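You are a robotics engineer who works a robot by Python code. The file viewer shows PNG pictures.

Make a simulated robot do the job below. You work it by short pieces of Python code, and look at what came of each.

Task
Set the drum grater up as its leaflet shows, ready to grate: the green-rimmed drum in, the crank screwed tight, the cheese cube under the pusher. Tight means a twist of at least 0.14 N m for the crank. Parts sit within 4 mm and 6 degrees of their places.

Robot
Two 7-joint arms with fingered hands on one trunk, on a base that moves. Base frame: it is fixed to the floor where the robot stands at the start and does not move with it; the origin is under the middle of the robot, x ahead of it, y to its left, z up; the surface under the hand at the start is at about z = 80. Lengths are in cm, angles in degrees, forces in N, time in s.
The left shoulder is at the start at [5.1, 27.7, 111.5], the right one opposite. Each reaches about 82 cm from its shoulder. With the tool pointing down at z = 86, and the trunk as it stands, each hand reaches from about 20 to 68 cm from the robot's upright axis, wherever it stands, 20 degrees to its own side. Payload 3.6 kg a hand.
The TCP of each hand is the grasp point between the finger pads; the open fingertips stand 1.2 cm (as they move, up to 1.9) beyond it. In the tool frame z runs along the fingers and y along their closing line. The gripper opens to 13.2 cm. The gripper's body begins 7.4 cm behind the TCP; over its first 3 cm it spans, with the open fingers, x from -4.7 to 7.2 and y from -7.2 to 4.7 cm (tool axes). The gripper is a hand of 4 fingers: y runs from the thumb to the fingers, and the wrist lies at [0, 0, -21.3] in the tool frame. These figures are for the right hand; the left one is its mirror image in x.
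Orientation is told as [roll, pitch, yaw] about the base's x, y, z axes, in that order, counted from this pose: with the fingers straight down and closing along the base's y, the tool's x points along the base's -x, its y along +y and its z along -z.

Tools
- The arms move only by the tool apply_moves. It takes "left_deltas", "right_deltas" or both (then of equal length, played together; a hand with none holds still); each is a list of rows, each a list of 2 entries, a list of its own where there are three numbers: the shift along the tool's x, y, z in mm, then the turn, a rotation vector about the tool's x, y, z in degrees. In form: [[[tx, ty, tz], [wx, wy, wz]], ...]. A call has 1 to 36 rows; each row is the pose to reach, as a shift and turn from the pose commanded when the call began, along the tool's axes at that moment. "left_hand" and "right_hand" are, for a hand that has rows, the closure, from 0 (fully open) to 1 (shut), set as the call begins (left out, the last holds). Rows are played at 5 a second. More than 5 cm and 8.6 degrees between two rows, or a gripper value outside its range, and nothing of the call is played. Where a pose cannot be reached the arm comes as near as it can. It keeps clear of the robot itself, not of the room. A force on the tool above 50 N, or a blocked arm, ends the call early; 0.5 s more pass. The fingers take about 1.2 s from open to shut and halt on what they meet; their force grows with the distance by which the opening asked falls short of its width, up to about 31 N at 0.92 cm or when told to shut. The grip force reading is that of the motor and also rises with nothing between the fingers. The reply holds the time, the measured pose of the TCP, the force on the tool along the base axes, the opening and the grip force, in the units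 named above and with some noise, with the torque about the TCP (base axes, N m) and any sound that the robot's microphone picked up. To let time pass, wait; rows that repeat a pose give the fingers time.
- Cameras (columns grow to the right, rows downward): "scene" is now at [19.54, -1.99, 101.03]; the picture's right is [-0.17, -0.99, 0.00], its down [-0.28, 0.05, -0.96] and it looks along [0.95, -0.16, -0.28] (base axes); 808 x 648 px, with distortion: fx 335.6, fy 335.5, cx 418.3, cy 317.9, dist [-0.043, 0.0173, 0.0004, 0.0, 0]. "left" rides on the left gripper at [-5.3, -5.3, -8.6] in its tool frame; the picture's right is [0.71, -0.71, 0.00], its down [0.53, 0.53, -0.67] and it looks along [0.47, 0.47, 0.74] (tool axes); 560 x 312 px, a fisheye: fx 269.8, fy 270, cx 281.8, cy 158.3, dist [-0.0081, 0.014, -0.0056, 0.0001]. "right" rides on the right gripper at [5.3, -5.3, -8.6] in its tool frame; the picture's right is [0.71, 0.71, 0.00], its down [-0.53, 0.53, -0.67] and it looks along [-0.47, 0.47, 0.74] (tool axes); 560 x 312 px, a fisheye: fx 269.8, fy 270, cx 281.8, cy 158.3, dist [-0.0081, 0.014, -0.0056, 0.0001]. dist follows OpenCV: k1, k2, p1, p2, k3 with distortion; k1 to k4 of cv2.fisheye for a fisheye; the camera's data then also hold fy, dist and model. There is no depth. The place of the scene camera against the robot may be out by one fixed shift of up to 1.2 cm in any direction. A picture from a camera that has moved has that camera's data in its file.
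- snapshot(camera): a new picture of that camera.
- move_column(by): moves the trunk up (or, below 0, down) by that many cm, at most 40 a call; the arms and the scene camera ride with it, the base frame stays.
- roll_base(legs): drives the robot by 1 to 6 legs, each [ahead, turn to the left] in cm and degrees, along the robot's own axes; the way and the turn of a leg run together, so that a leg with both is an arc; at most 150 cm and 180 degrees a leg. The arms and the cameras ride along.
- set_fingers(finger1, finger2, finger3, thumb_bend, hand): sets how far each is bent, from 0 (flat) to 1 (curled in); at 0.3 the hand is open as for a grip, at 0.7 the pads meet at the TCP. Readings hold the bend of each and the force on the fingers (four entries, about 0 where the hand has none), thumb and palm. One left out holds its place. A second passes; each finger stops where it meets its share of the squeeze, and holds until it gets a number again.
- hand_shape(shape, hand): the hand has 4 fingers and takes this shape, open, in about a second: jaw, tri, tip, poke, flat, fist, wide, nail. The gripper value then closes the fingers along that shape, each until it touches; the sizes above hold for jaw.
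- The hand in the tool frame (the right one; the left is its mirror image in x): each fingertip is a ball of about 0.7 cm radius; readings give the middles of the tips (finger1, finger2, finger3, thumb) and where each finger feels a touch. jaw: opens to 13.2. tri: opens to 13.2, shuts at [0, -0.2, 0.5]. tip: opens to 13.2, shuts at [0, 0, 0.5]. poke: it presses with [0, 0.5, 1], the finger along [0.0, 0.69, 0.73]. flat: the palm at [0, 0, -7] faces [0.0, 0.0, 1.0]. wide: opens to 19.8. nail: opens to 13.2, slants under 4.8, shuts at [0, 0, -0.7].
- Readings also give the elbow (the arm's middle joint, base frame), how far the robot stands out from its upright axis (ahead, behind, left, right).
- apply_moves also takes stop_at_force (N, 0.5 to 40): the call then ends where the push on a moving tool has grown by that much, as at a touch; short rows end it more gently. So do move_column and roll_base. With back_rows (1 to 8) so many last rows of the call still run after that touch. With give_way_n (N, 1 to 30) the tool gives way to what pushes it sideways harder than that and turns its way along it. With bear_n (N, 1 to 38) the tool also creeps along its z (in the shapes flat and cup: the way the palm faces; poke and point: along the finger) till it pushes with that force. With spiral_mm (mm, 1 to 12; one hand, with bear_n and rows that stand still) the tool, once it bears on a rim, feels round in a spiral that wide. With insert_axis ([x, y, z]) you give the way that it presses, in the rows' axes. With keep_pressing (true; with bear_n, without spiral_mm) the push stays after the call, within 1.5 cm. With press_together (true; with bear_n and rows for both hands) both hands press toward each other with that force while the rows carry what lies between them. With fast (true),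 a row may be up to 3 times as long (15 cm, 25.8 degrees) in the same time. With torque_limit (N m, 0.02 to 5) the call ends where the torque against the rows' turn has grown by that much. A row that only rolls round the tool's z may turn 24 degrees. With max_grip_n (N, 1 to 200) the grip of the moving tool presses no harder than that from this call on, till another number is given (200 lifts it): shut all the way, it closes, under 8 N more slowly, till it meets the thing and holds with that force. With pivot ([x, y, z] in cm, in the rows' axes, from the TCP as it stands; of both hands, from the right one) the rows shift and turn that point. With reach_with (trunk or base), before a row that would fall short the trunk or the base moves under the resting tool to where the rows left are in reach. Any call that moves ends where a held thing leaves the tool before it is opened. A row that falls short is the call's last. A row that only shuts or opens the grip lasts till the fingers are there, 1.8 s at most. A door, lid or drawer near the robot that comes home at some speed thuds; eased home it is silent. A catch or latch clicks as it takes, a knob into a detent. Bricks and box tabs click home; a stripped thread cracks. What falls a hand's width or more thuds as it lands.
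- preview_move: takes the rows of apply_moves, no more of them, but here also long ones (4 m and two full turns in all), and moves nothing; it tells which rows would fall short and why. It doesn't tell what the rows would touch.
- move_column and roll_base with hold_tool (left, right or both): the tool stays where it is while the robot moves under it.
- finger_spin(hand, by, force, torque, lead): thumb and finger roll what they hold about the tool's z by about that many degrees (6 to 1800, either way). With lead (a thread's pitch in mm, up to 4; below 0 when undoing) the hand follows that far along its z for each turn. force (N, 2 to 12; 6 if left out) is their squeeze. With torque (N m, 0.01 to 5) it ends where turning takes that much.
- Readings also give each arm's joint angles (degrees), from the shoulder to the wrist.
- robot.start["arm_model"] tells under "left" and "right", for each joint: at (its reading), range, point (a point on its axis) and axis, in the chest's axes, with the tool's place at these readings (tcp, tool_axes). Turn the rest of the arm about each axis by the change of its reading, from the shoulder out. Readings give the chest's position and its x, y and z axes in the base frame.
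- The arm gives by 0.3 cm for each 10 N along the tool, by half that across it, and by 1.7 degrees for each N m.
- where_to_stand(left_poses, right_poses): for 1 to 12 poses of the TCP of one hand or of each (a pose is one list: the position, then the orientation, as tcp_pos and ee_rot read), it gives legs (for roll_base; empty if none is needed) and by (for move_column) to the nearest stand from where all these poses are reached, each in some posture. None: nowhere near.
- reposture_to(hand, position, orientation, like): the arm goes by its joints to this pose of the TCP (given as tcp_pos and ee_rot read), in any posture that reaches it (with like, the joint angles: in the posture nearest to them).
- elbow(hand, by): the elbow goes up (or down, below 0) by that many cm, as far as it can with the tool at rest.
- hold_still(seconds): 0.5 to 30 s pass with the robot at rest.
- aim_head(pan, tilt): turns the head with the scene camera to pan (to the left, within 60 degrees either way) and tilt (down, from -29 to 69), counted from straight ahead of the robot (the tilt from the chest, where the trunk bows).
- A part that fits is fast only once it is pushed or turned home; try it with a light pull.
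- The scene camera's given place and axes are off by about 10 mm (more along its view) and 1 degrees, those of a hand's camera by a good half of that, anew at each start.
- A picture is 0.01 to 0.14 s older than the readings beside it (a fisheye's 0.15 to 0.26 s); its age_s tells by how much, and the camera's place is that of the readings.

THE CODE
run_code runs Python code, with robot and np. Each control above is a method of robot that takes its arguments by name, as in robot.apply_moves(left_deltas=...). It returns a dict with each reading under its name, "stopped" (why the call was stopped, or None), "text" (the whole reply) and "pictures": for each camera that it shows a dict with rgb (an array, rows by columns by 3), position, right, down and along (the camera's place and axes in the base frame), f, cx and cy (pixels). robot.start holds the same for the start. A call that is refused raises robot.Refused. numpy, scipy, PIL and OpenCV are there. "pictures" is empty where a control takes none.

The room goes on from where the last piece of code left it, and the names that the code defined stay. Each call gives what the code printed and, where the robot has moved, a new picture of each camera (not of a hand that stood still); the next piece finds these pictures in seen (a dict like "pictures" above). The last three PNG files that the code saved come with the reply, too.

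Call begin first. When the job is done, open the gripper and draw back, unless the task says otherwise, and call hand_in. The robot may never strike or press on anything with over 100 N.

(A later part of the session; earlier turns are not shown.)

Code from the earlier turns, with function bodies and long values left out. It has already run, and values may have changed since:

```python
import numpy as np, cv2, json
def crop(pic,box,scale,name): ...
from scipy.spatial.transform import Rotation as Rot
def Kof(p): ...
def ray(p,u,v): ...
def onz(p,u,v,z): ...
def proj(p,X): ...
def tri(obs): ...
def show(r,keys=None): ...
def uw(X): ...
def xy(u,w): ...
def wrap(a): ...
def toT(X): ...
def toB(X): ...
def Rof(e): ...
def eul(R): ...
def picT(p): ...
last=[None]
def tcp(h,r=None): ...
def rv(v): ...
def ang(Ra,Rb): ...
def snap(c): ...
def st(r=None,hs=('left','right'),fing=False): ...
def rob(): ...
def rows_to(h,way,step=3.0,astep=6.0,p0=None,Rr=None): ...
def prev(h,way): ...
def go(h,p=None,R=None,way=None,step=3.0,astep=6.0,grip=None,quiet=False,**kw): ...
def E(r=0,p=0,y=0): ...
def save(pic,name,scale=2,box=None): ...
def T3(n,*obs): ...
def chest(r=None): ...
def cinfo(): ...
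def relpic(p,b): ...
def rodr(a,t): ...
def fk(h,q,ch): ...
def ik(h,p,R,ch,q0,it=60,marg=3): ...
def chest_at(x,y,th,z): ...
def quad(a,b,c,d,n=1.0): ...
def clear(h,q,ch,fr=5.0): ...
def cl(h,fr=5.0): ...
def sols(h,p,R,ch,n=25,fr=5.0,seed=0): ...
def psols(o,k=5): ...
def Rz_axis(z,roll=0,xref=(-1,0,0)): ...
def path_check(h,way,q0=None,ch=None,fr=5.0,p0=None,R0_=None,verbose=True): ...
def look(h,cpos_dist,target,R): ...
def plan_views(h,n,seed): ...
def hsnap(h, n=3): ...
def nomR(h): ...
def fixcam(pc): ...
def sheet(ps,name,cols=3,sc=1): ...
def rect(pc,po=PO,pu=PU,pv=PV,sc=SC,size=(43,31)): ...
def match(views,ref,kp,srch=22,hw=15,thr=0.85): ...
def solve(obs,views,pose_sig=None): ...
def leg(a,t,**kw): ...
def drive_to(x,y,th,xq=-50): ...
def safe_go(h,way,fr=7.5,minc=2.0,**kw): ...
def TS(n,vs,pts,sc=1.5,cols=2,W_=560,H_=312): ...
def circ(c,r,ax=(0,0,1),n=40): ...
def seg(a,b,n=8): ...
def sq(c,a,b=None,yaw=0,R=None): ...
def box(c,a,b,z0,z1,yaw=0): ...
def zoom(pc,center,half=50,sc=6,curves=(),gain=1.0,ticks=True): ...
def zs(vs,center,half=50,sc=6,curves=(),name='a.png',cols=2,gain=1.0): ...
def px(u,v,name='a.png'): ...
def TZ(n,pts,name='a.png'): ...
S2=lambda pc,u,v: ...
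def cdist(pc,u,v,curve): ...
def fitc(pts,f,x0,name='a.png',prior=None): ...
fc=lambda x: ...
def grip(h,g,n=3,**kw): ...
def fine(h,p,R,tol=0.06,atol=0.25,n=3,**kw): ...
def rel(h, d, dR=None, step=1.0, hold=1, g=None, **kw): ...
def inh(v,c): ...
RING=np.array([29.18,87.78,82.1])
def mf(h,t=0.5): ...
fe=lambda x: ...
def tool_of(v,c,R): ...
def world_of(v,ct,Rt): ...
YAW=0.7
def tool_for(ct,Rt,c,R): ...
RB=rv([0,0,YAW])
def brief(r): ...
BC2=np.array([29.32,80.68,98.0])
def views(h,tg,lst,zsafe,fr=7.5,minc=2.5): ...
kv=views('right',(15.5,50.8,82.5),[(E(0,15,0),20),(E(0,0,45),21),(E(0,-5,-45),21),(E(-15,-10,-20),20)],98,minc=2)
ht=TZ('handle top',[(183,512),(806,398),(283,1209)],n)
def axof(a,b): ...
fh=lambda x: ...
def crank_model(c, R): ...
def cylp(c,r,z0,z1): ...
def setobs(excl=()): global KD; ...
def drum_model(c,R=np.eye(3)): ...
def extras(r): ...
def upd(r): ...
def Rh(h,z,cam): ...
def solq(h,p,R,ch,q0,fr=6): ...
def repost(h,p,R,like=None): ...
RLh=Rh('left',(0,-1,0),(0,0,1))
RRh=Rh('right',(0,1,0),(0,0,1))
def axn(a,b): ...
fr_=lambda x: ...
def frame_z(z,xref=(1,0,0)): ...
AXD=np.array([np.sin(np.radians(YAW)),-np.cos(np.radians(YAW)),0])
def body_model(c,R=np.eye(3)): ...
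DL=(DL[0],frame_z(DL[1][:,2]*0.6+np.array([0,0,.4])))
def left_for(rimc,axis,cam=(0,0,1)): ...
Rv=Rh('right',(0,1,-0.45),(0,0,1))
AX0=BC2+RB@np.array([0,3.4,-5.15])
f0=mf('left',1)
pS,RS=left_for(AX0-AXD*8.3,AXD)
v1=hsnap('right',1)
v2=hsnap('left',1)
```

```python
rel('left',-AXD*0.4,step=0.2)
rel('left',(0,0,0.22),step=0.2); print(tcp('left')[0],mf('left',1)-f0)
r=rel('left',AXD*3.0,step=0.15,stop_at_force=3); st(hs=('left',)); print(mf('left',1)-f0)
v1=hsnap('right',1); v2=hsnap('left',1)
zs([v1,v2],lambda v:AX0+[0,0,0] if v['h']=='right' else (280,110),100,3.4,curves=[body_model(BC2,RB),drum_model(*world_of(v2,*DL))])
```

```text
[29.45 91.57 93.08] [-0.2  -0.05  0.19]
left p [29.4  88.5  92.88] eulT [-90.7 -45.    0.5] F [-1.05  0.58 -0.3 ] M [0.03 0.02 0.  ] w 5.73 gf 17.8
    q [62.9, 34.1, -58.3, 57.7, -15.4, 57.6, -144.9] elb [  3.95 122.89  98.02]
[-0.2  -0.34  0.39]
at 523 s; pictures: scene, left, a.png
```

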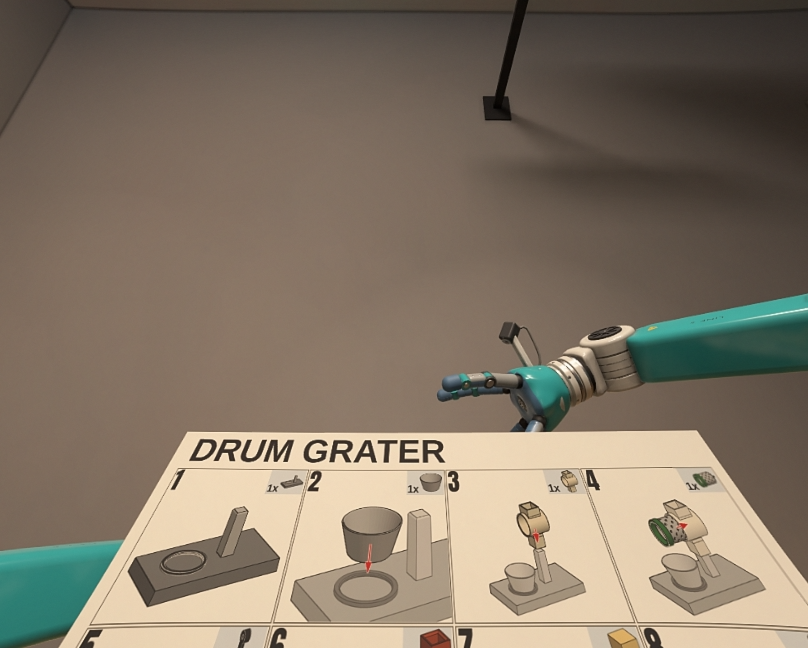

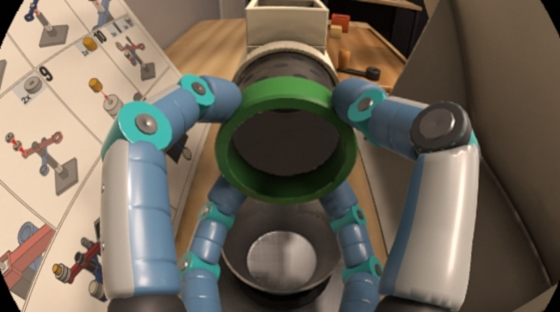

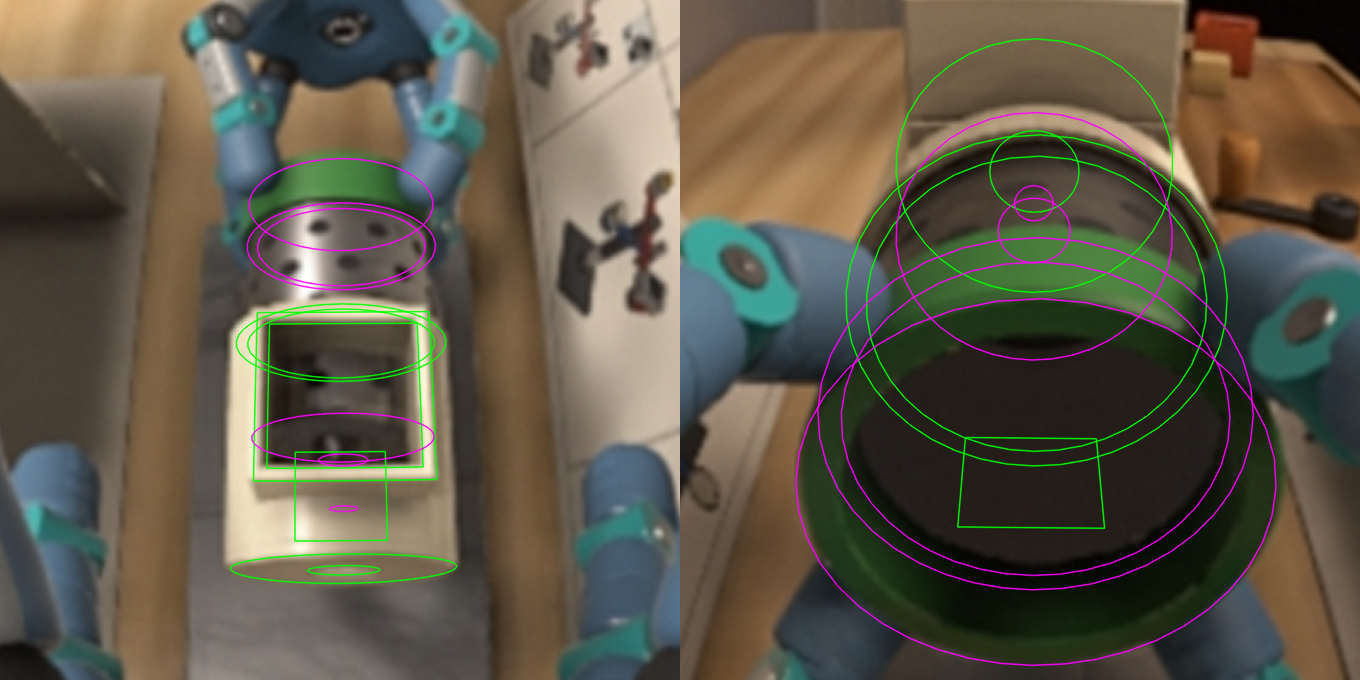

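```python
safe_go('right',[((29.3,68,106),Rv),((29.3,67,97),Rh('right',(0,1,-0.1),(0,0,1)))],step=2,minc=1.5); print(cl('right',7.5))
rel('left',(0,0,0.1),step=0.2)
r=rel('left',AXD*3.6,step=0.15,stop_at_force=3); st(hs=('left',),fing=True); print(mf('left',1)-f0)
v1=hsnap('right',1); v2=hsnap('left',1)
zs([v1,v2],lambda v:AX0+AXD*6 if v['h']=='right' else (280,110),100,3.4,curves=[body_model(BC2,RB),drum_model(*world_of(v2,*DL))])
```

```text
right p [29.38 66.82 96.93] eulT [ -82.    44.7 -174.2] F [-0.43 -1.45  0.6 ] M [ 0.01 -0.03 -0.05] w 13.2 gf 0.2
    q [66.7, 50.5, -62.7, 56.7, -11.7, 72.0, -141.5] elb [  1.36  39.89 103.8 ]
{'up': 17.1, 'fore': 5.8, 'hand': 6.9, 'cam': 11.0, 'fing': 6.8}
  * NOTE stopped in row 26 (left hand) : the force on the tool changed by as much as was asked; the commanded pose now lies on the row's line, as far along as the tool got
STOPPED: stopped in row 26 (left hand): the force on the tool changed by as much as was asked; the commanded pose now lies on the row's line, as far along as the tool got
left p [29.46 85.22 93.09] eulT [-90.4 -45.1   0.3] F [-0.31  0.03 -1.2 ] M [ 0.09 -0.01 -0.02] w 5.78 gf 18.4
    q [64.4, 30.2, -58.6, 56.1, -16.6, 55.2, -144.3] elb [  4.56 120.49  97.95]
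    bend [0.55, 0.55, 0.54, 0.51] ff [16.8, 16.8, 18.2, 0.0, 7.0, 0.0] tips [[-3.21, 0.03, 0.47], [0.08, 3.15, 0.37], [3.37, -0.06, 0.54], [-0.03, -3.45, 0.38]]
    left_touch [[-2.79, -0.07, 0.47], [-0.02, 2.88, 0.34], [3.07, -0.05, 0.46], [0.07, -3.12, 0.39]]
[-0.42  1.11 -0.93]
at 535 s; pictures: scene, right, left, a.png
```

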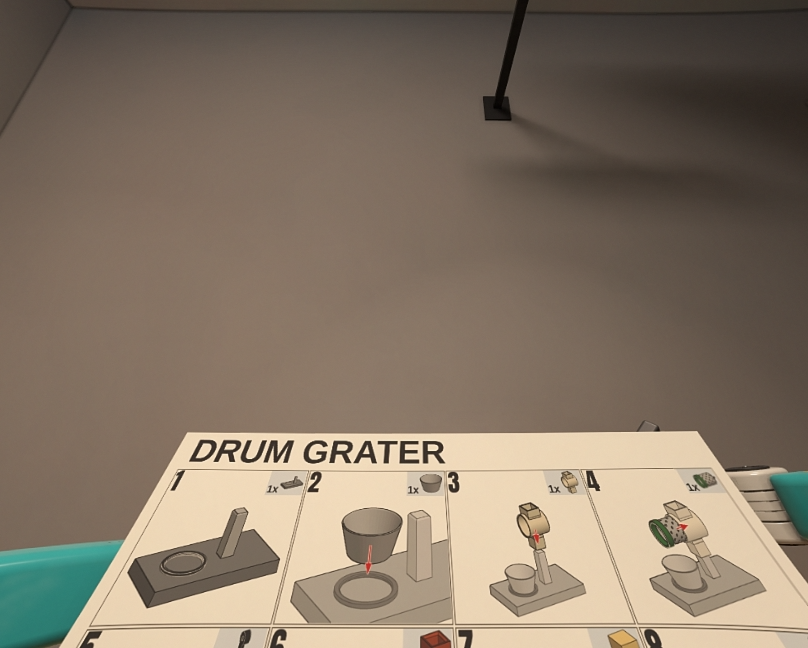

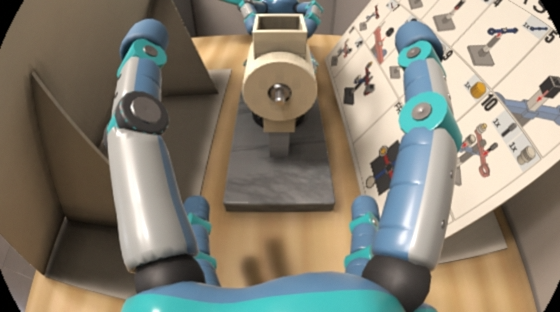

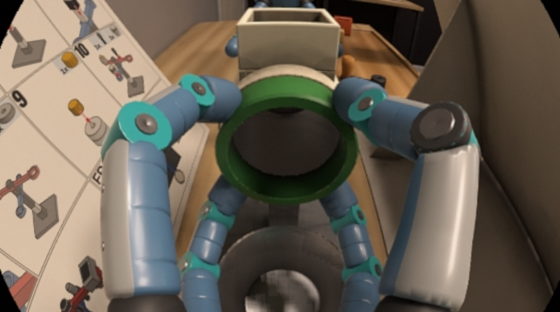

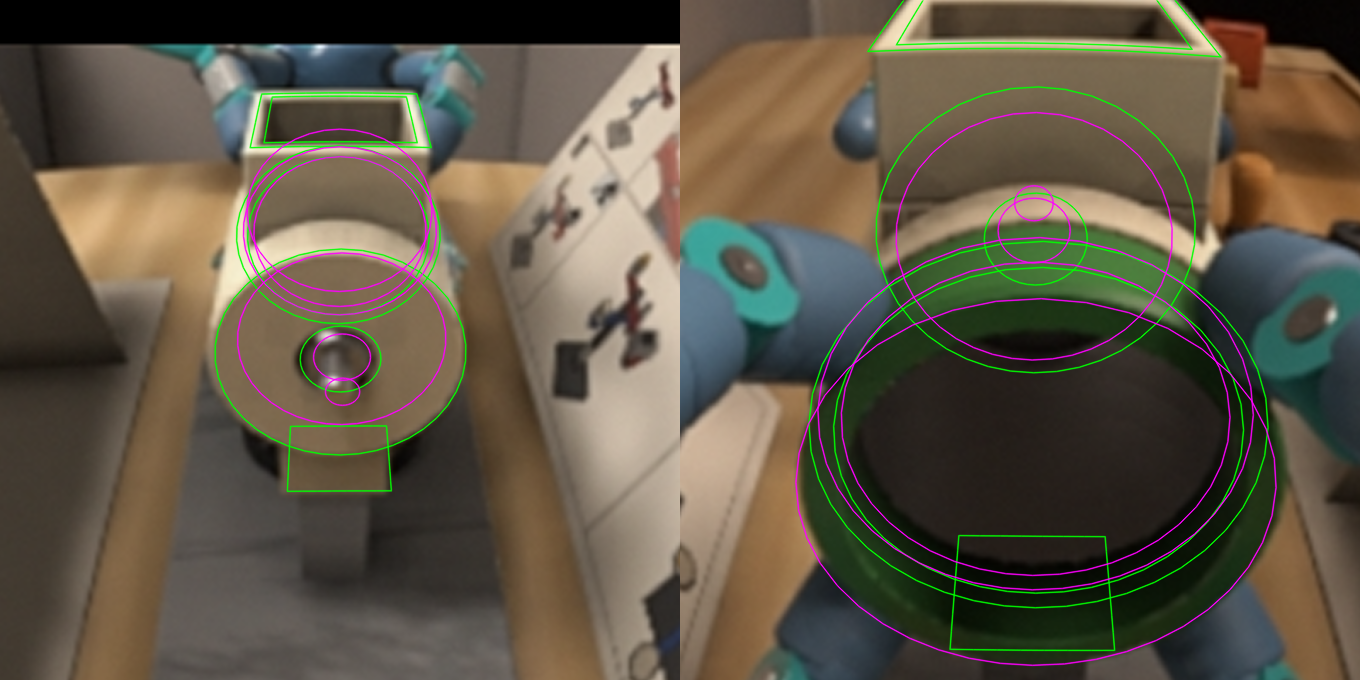

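```python
grip('right',0.25)
AXU=-AXD
sv=[]
for cam,y in [((0,0,1),72.5),((1,0,0.25),72.0),((-0.8,0,1),72.5)]:
    Rr=Rh('right',AXU,cam)
    safe_go('right',[((29.3,70,93.2),Rr),((29.3,y,92.9),Rr)],fr=6.3,minc=1.0,step=1.5,quiet=True); fine('right',(29.3,y,92.9),Rr); sv.append(hsnap('right',2)); print(tcp('right')[0],cl('right',6.3),last[0]['right_joint angles'])
zs(sv,(29.3,76.8,92.85),60,5.5,gain=1.2)
```

```text
[29.35 72.35 92.85] {'up': 13.0, 'fore': 4.6, 'hand': 5.9, 'cam': 11.0, 'fing': 4.0} [62.6, 41.3, -60.4, 53.8, -11.3, 69.1, -147.1]
[29.31 72.   92.97] {'up': 14.2, 'fore': 4.5, 'hand': 5.9, 'cam': 6.3, 'fing': 4.6} [68.9, 44.0, -75.9, 53.4, 3.7, 69.6, -77.9]
[29.02 72.69 93.  ] {'up': 7.4, 'fore': 3.2, 'hand': 5.8, 'cam': 6.3, 'fing': 3.9} [52.4, 30.8, -27.0, 53.9, -44.9, 76.1, -170.8]
at 558 s; pictures: scene, right, a.png
```

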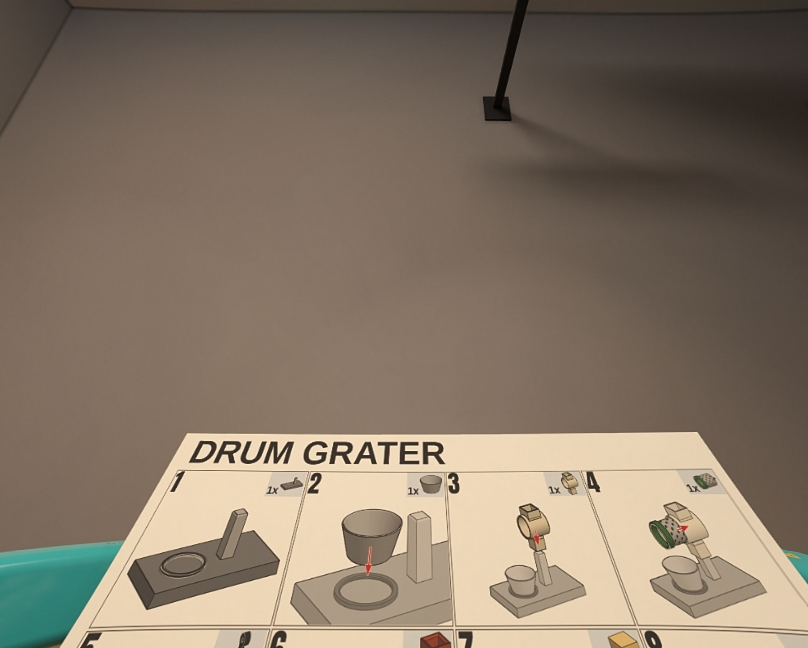

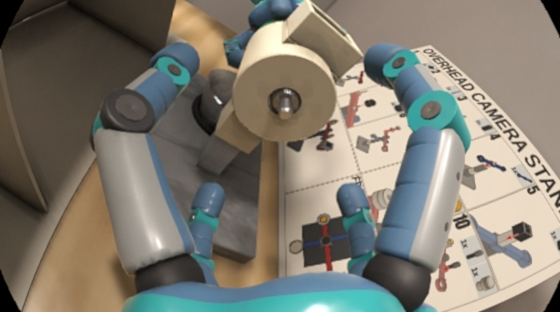

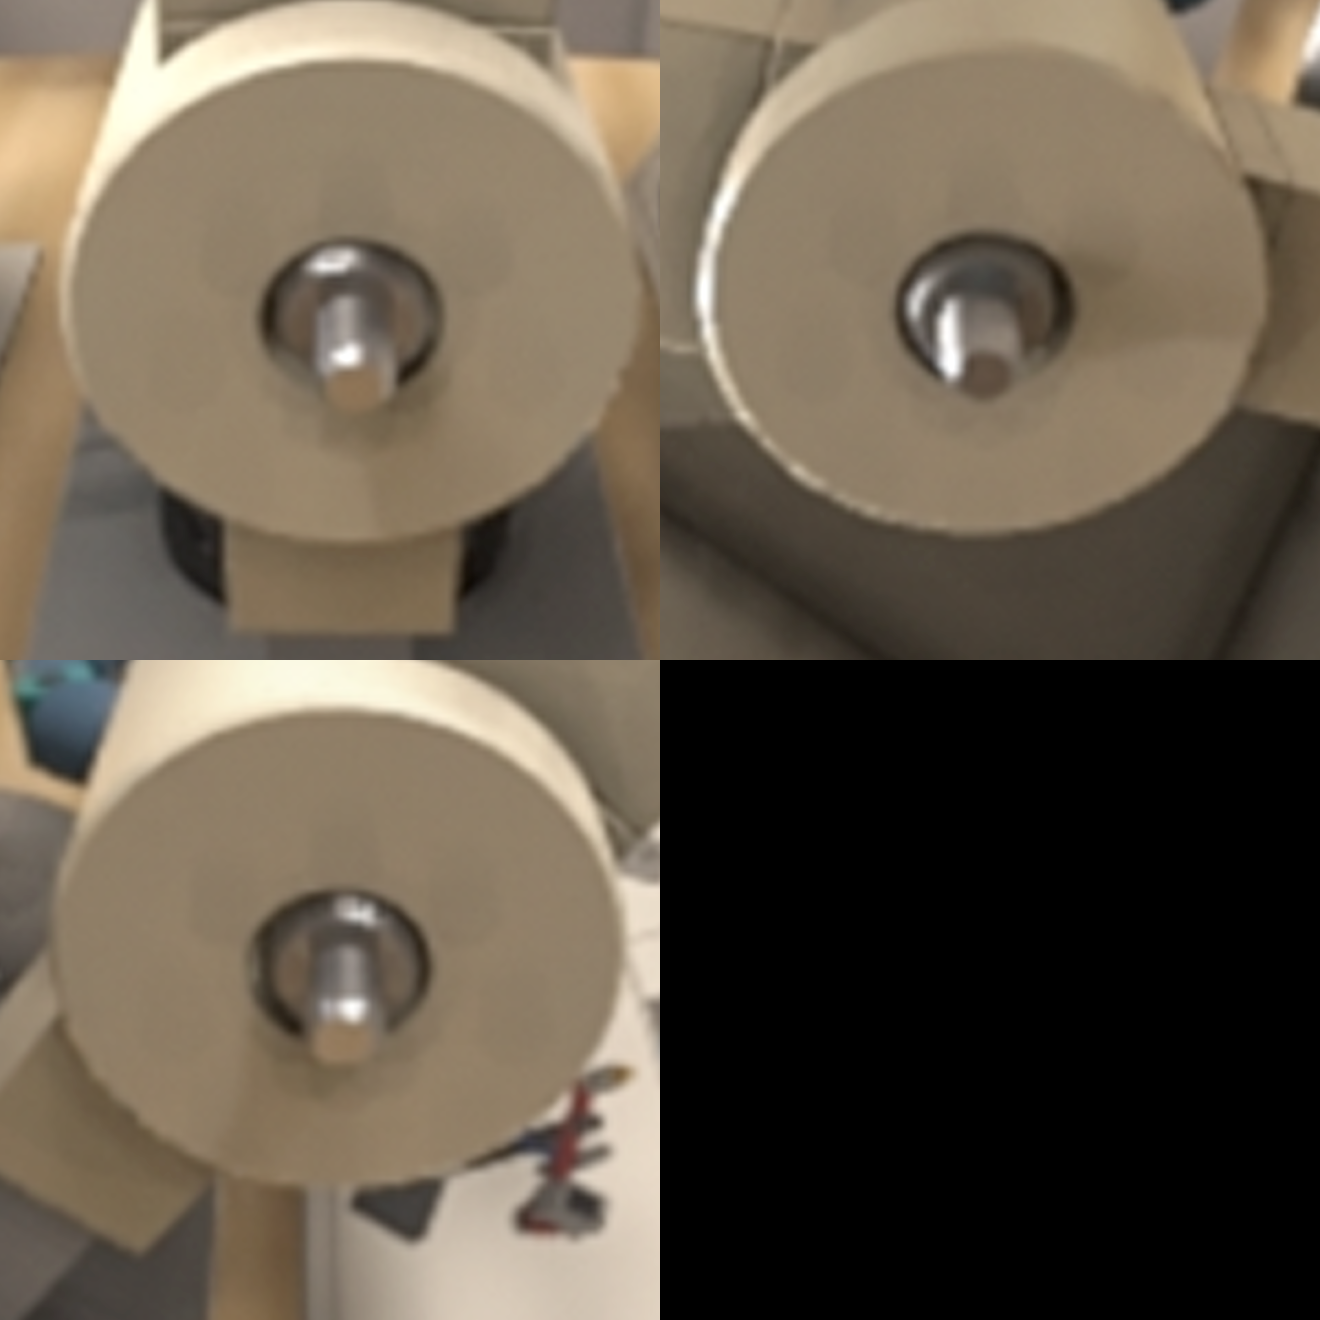

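```python
TIP=TZ('tip',[(357,393),(986,375),(343,1044)])
COL=TZ('collar',[(354,318),(985,309),(342,972)])
fe2=lambda x:circ(x[:3],x[3],axn(x[4],x[5]),120)
FACE=fitc([(72,300),(350,59),(642,295),(355,541),(150,135),(555,130),(150,470),(560,465),(714,300),(990,50),(1268,280),(985,535),(790,460),(1190,455),(55,950),(340,710),(622,945),(340,1188),(140,785),(540,780),(130,1110),(545,1110)],fe2,[29.3,77.2,92.85,3.05,0,0],prior=[1,1,1,1,3,3])
Rr=Rh('right',AXU,(0.3,0,1))
safe_go('right',[((29.3,68,94),Rr)],fr=6.3,minc=1.0,step=1.5)
upd(robot.elbow(hand='right',by=8)); st()
print(mf('left',1)-f0)
```

```text
tip [29.43 75.65 92.92] [0.16, 0.04, 0.13]
collar [29.42 77.08 92.94] [0.13, 0.03, 0.1]
fit [29.39 77.09 92.89  3.07  0.58 -0.66] rms px 1.5
right p [29.37 67.85 93.87] eulT [ -89.8   28.1 -179.2] F [ 0.22 -0.98  0.1 ] M [-0.01  0.01 -0.02] w 9.74 gf 0.2
    q [54.8, 37.4, -33.3, 50.2, -35.5, 80.0, -119.1] elb [ 0.59 43.57 96.52]
left p [29.46 85.23 93.08] eulT [-90.5 -45.1   0.4] F [ 0.04  0.09 -1.9 ] M [0.08 0.02 0.  ] w 5.72 gf 18.0
    q [64.3, 30.1, -58.6, 55.9, -16.6, 55.2, -144.5] elb [  4.6  120.52  98.22]
right p [29.4  67.85 93.92] eulT [ -89.9   28.2 -179.2] F [-0.26 -0.1  -0.3 ] M [ 0.04 -0.04 -0.01] w 9.74 gf 0.1
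    q [70.6, 47.2, -81.0, 50.6, 8.6, 75.5, -138.8] elb [  2.69  42.01 103.74]
[-0.49  0.82 -1.02]
at 563 s; pictures: scene, right
```

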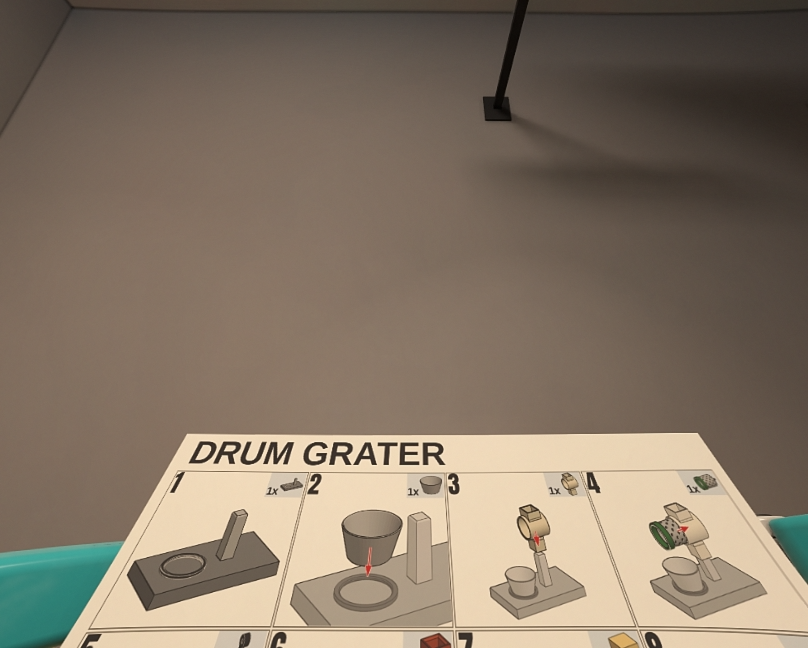

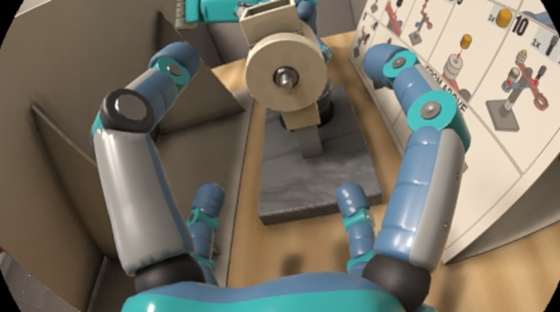

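```python
RK=E(0,0,-66)
way=[((28,63,104),None),((18,50,100),E(30,0,-66+15)),((13,51,94),RK)]
Rmid=tcp('right')[1]@Rot.from_rotvec(0.6*Rot.from_matrix(tcp('right')[1].T@RK).as_rotvec()).as_matrix()
way=[((28,63,104),None),((21,52,102),Rmid),((14,49,98),RK),((13,52,91),RK)]
e,w,q=path_check('right',way,fr=6.5)
r=prev('right',way+[((13,52,82.3),RK)])
```

```text
path err 0.0 {'up': 17.6, 'fore': 4.0, 'hand': 4.8, 'cam': 6.2, 'fing': 2.6} q [  98.   81.  -97.  115.  -78.   74. -154.]
every row is in reach
right fingertips at the last pose, as now bent (base frame): [[88.3, 6.1, 81.8], [88.8, -1.8, 81.8], [80.9, -2.2, 81.8], [80.4, 5.7, 81.8]]
at 563 s; pictures: scene
```

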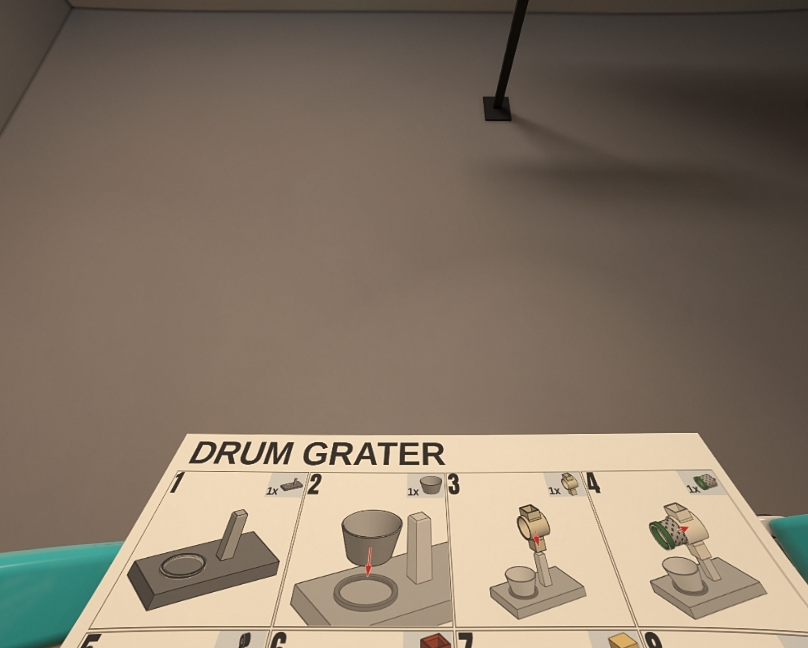

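```python
grip('right',0.45)
go('right',way=way,step=2.5); print(cl('right',6)); print(tcp('left')[0],mf('left',1)-f0); cinfo()
fine('right',(13,52,88),RK); k1=hsnap('right',2); print(cl('right',6))
upd(robot.aim_head(pan=-40,tilt=22)); S=snap('scene')
def crank_model(c,R):
    L=[circ((0,0,0),1.37),circ((0,0,0),0.42),circ((0,0,-1.6),1.37),sq((3.7,0,-.1),5.2,1.35),circ((5.8,0,0),0.65),circ((5.8,0,2.9),0.72)]
    return [np.array(c)+l@R.T for l in L]
KC=np.array([13.02,52.02,82.33]); KR=rv([0,0,-20.8])
zs([k1],(15,51.2,82.5),70,6,gain=1.5,curves=[crank_model(KC,KR)])
zs([S],(15,51.2,82.5),30,14,gain=1.5,name='b.png')
```

```text
right p [13.06 52.01 90.96] eulT [  0.    0.2 -66. ] F [ 1.17 -0.08  0.3 ] M [-0.03  0.03  0.03] w 7.25 gf 0.0
    q [99.2, 81.0, -97.6, 115.2, -77.4, 73.4, -154.4] elb [ -7.31  32.61 120.12]
{'up': 29.2, 'fore': 6.9, 'hand': 5.0, 'cam': 6.4, 'fing': 3.2}
[29.46 85.22 93.08] [-0.18  0.41 -0.88]
chest ahead 1.14 z 108.75 tilt 3.2 [-36.4, 31.2] [63.3, 26.1, 43.2, 60.1] tcpz 93.08 90.99
{'up': 28.7, 'fore': 5.6, 'hand': 5.0, 'cam': 5.5, 'fing': 3.3}
at 578 s; pictures: scene, right, a.png, b.png
```

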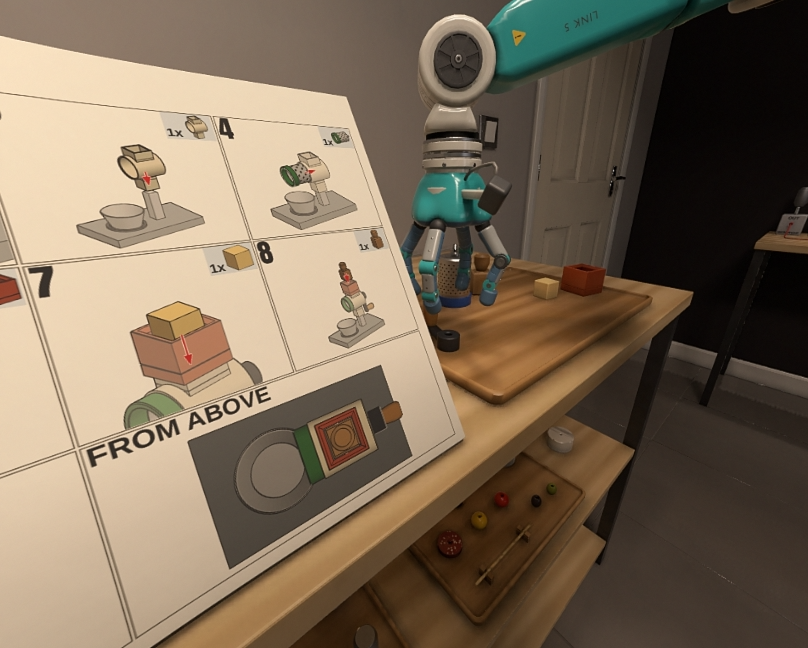

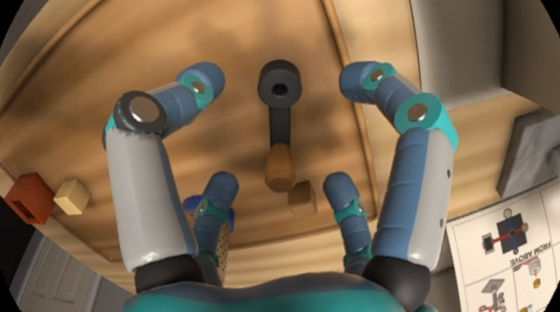

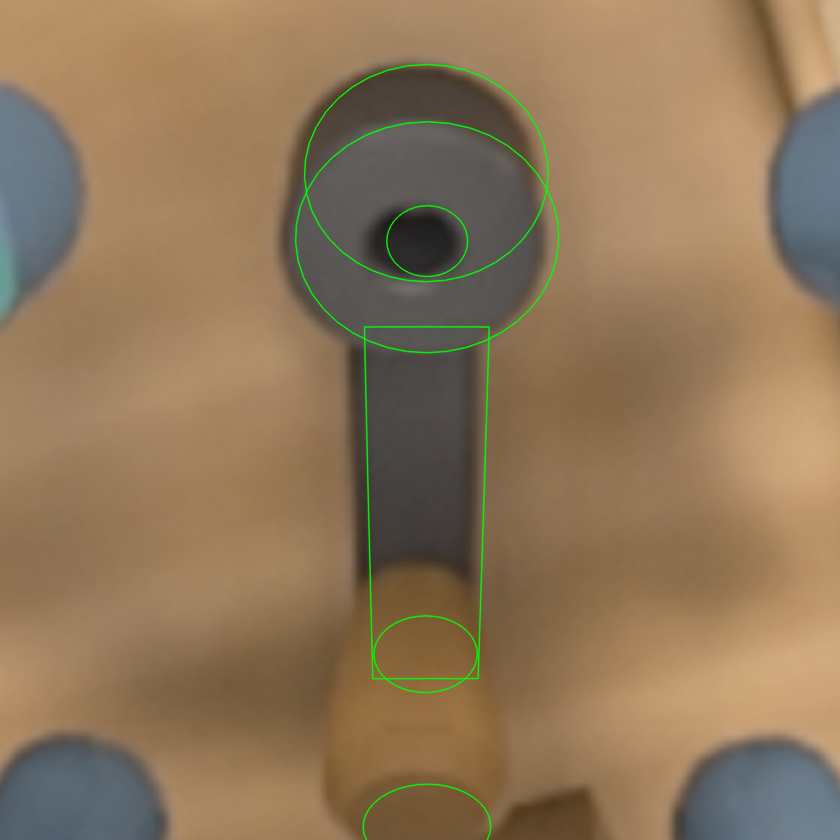

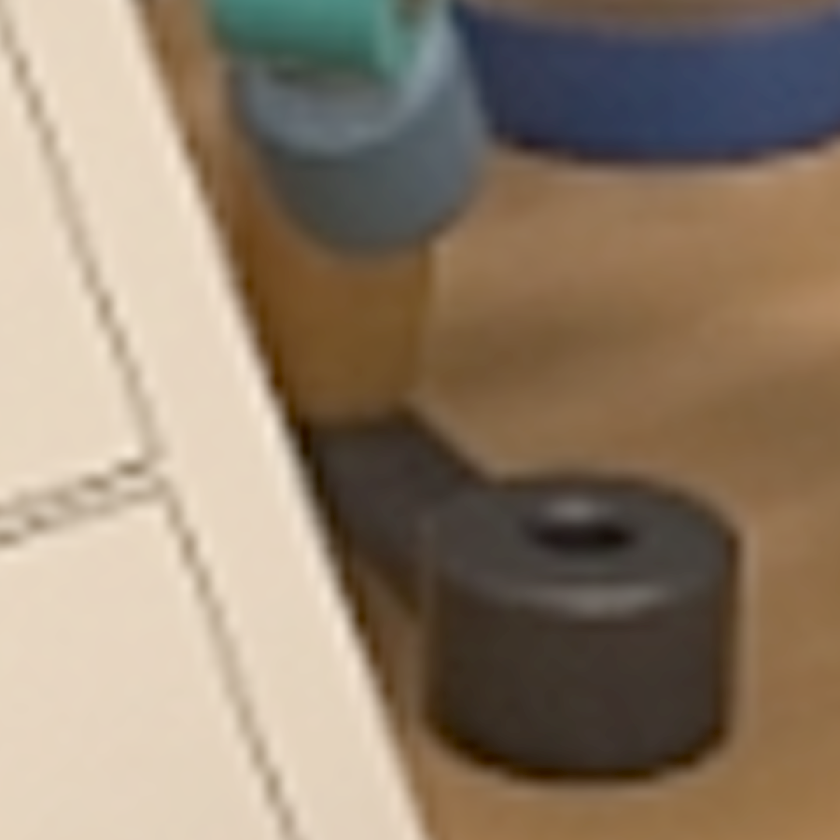

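```python
hb=TZ('handle base',[(165,380),(822,238),(297,1055)],'c.png')
print(ht-hb, np.degrees(np.arctan2((ht-hb)@KR[:,0],(ht-hb)[2])))
def crank_model(c,R):
    L=[circ((0,0,0),1.37),circ((0,0,0),0.45),circ((0,0,-1.6),1.37),sq((3.7,0,-.45),5.2,1.35),sq((3.7,0,-1.1),5.2,1.35),circ((5.6,0,-.45),0.65),circ((5.6,0,2.3),1.0),circ((5.6,0,3.1),0.72)]
    return [np.array(c)+l@R.T for l in L]
KR=rv([0,0,-20.8])@rv([0,4,0])
zs(kv+[k1],(15.5,51,82.5),70,4.7,gain=1.5,name='b.png',curves=[crank_model(KC,KR)])
```

```text
handle base [18.51 49.89 81.21] [0.04, 0.15, 0.19]
[-0.09  0.04  3.85] -1.5142296856414277
at 578 s; pictures: b.png
```

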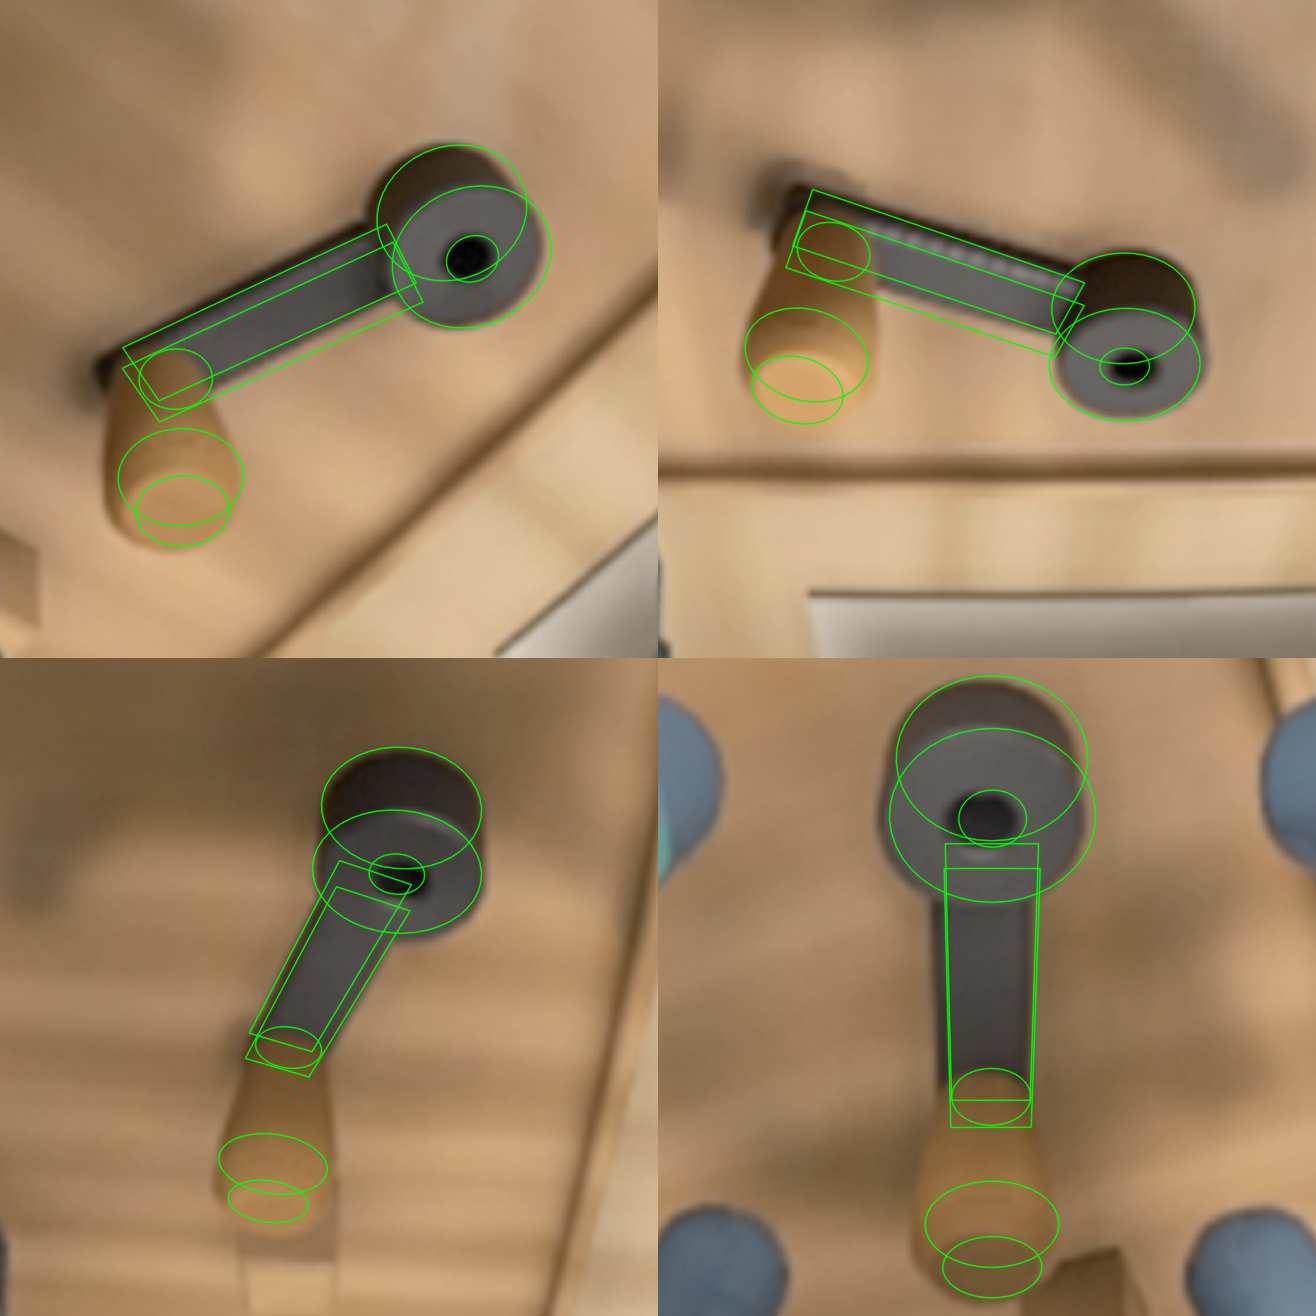

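```python
def crank_model(c,R):
    L=[circ((0,0,0),1.38),circ((0,0,0),0.47),circ((0,0,-1.6),1.38),sq((3.8,0,-.7),5.4,1.35),circ((5.8,0,-.7),0.65),circ((5.8,0,2.85),0.72)]
    return [np.array(c)+l@R.T for l in L]
KC=np.array([12.97,51.90,82.33]); KR=rv([0,0,-20.6])@rv([0,1,0]); RK=E(0,0,-65.6)
grip('right',0.62)
go('right',(KC[0],KC[1],84),RK,step=1,quiet=True); fine('right',(KC[0],KC[1],84),RK)
go('right',(KC[0],KC[1],82.25),RK,step=0.3,stop_at_force=3,quiet=True); fine('right',(KC[0],KC[1],82.25),RK); st(hs=('right',),fing=True); print(cl('right',5))
k0=hsnap('right',2); S=snap('scene')
zs([k0],(280,170),100,4.5,gain=1.5,curves=[crank_model(KC,KR)])
zs([S],(13,52,82.5),40,10,gain=1.5,name='b.png')
```

```text
right p [12.95 51.72 82.33] eulT [ -0.2   0.1 -65.4] F [-0.69 -0.57 -0.8 ] M [-0.   -0.01  0.  ] w 4.9 gf 0.1
    q [90.6, 76.2, -101.9, 113.8, -86.2, 63.6, -152.2] elb [ -5.09  33.07 116.63]
    bend [0.55, 0.55, 0.55, 0.55] ff [0.1, 0.0, 0.1, 0.0, 0.0, 0.0] tips [[3.24, 0.05, 0.61], [0.01, 3.21, 0.46], [-3.19, 0.02, 0.56], [-0.03, -3.18, 0.61]]
{'up': 27.5, 'fore': 4.9, 'hand': 3.2, 'cam': 4.7, 'fing': 1.0}
at 589 s; pictures: scene, right, a.png, b.png
```

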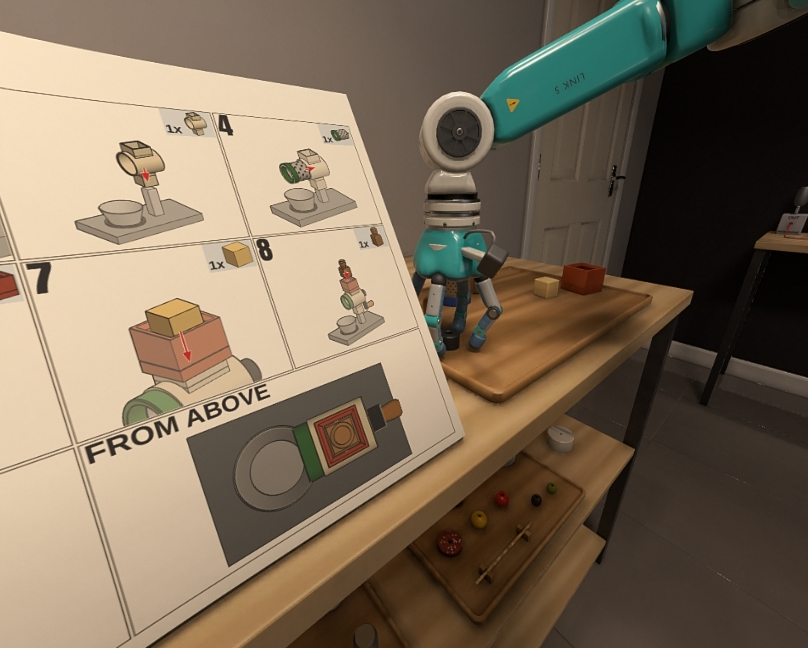

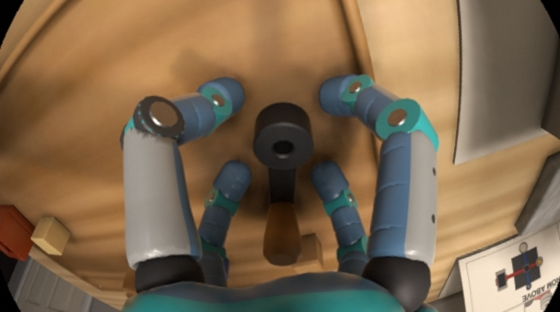

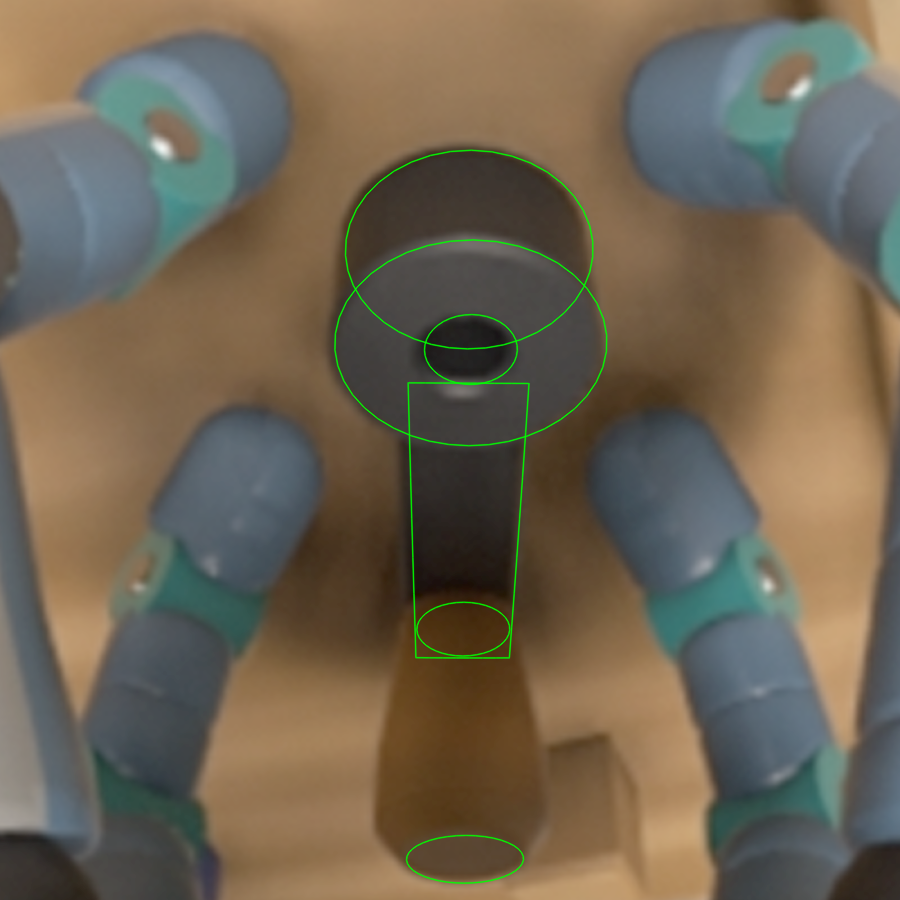

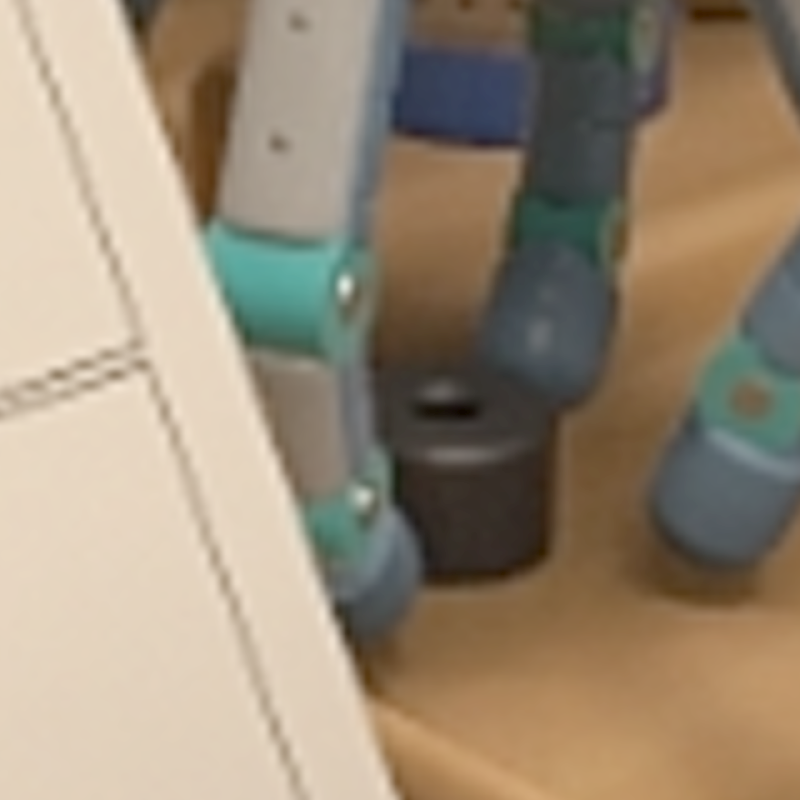

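```python
rel('right',(0.02,0.12,-0.05)); print(tcp('right')[0],mf('right'))
k0=hsnap('right',1)
grip('right',1.0,n=6,max_grip_n=14); st(hs=('right',),fing=True); print(mf('right'))
k1=hsnap('right',1)
rel('right',(0,0,3),step=0.6); st(hs=('right',),fing=True); print(mf('right'))
k2=hsnap('right',2)
Kt=tool_of(k0,KC,KR); print(Kt[0],Kt[1][:,2])
zs([k1,k2],(280,180),100,3.4,gain=1.5,curves=lambda v:[crank_model(*world_of(v,*Kt))])
```

```text
[13.09 51.96 82.33] [ 0.19 -0.01 -0.19]
right p [13.08 51.96 82.32] eulT [ -0.2   0.1 -65.4] F [ 0.59 -0.15  0.1 ] M [ 0.02 -0.01 -0.03] w 2.12 gf 14.0
    q [90.6, 75.8, -101.9, 113.6, -86.2, 63.6, -152.0] elb [ -4.86  33.26 116.55]
    bend [0.64, 0.63, 0.64, 0.64] ff [12.7, 12.1, 12.6, 0.0, 13.1, 0.0] tips [[1.74, 0.01, 0.48], [0.0, 1.88, 0.45], [-1.64, 0.02, 0.53], [-0.02, -1.58, 0.55]]
    right_touch [[1.26, -0.03, 0.49], [0.01, 1.52, 0.56], [-1.38, -0.02, 0.49], [0.0, -1.19, 0.51]]
[ 0.29  0.35 -0.01]
right p [13.05 51.9  85.3 ] eulT [ -0.2   0.1 -65.4] F [ 0.72 -0.1   0.  ] M [-0.02 -0.02 -0.04] w 2.12 gf 14.1
    q [93.2, 77.9, -100.0, 114.6, -83.2, 67.2, -153.1] elb [ -5.74  32.7  117.68]
    bend [0.64, 0.63, 0.64, 0.64] ff [12.9, 12.0, 12.6, 0.0, 13.1, 0.0] tips [[1.74, 0.01, 0.48], [0.0, 1.88, 0.45], [-1.64, 0.02, 0.53], [-0.02, -1.58, 0.55]]
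    right_touch [[1.25, 0.03, 0.5], [-0.09, 1.45, 0.52], [-1.41, -0.02, 0.44], [0.01, -1.21, 0.53]]
[ 0.32  0.15 -0.05]
[-0.01 -0.12  0.  ] [-0.01  0.01 -1.  ]
at 598 s; pictures: scene, right, a.png
```

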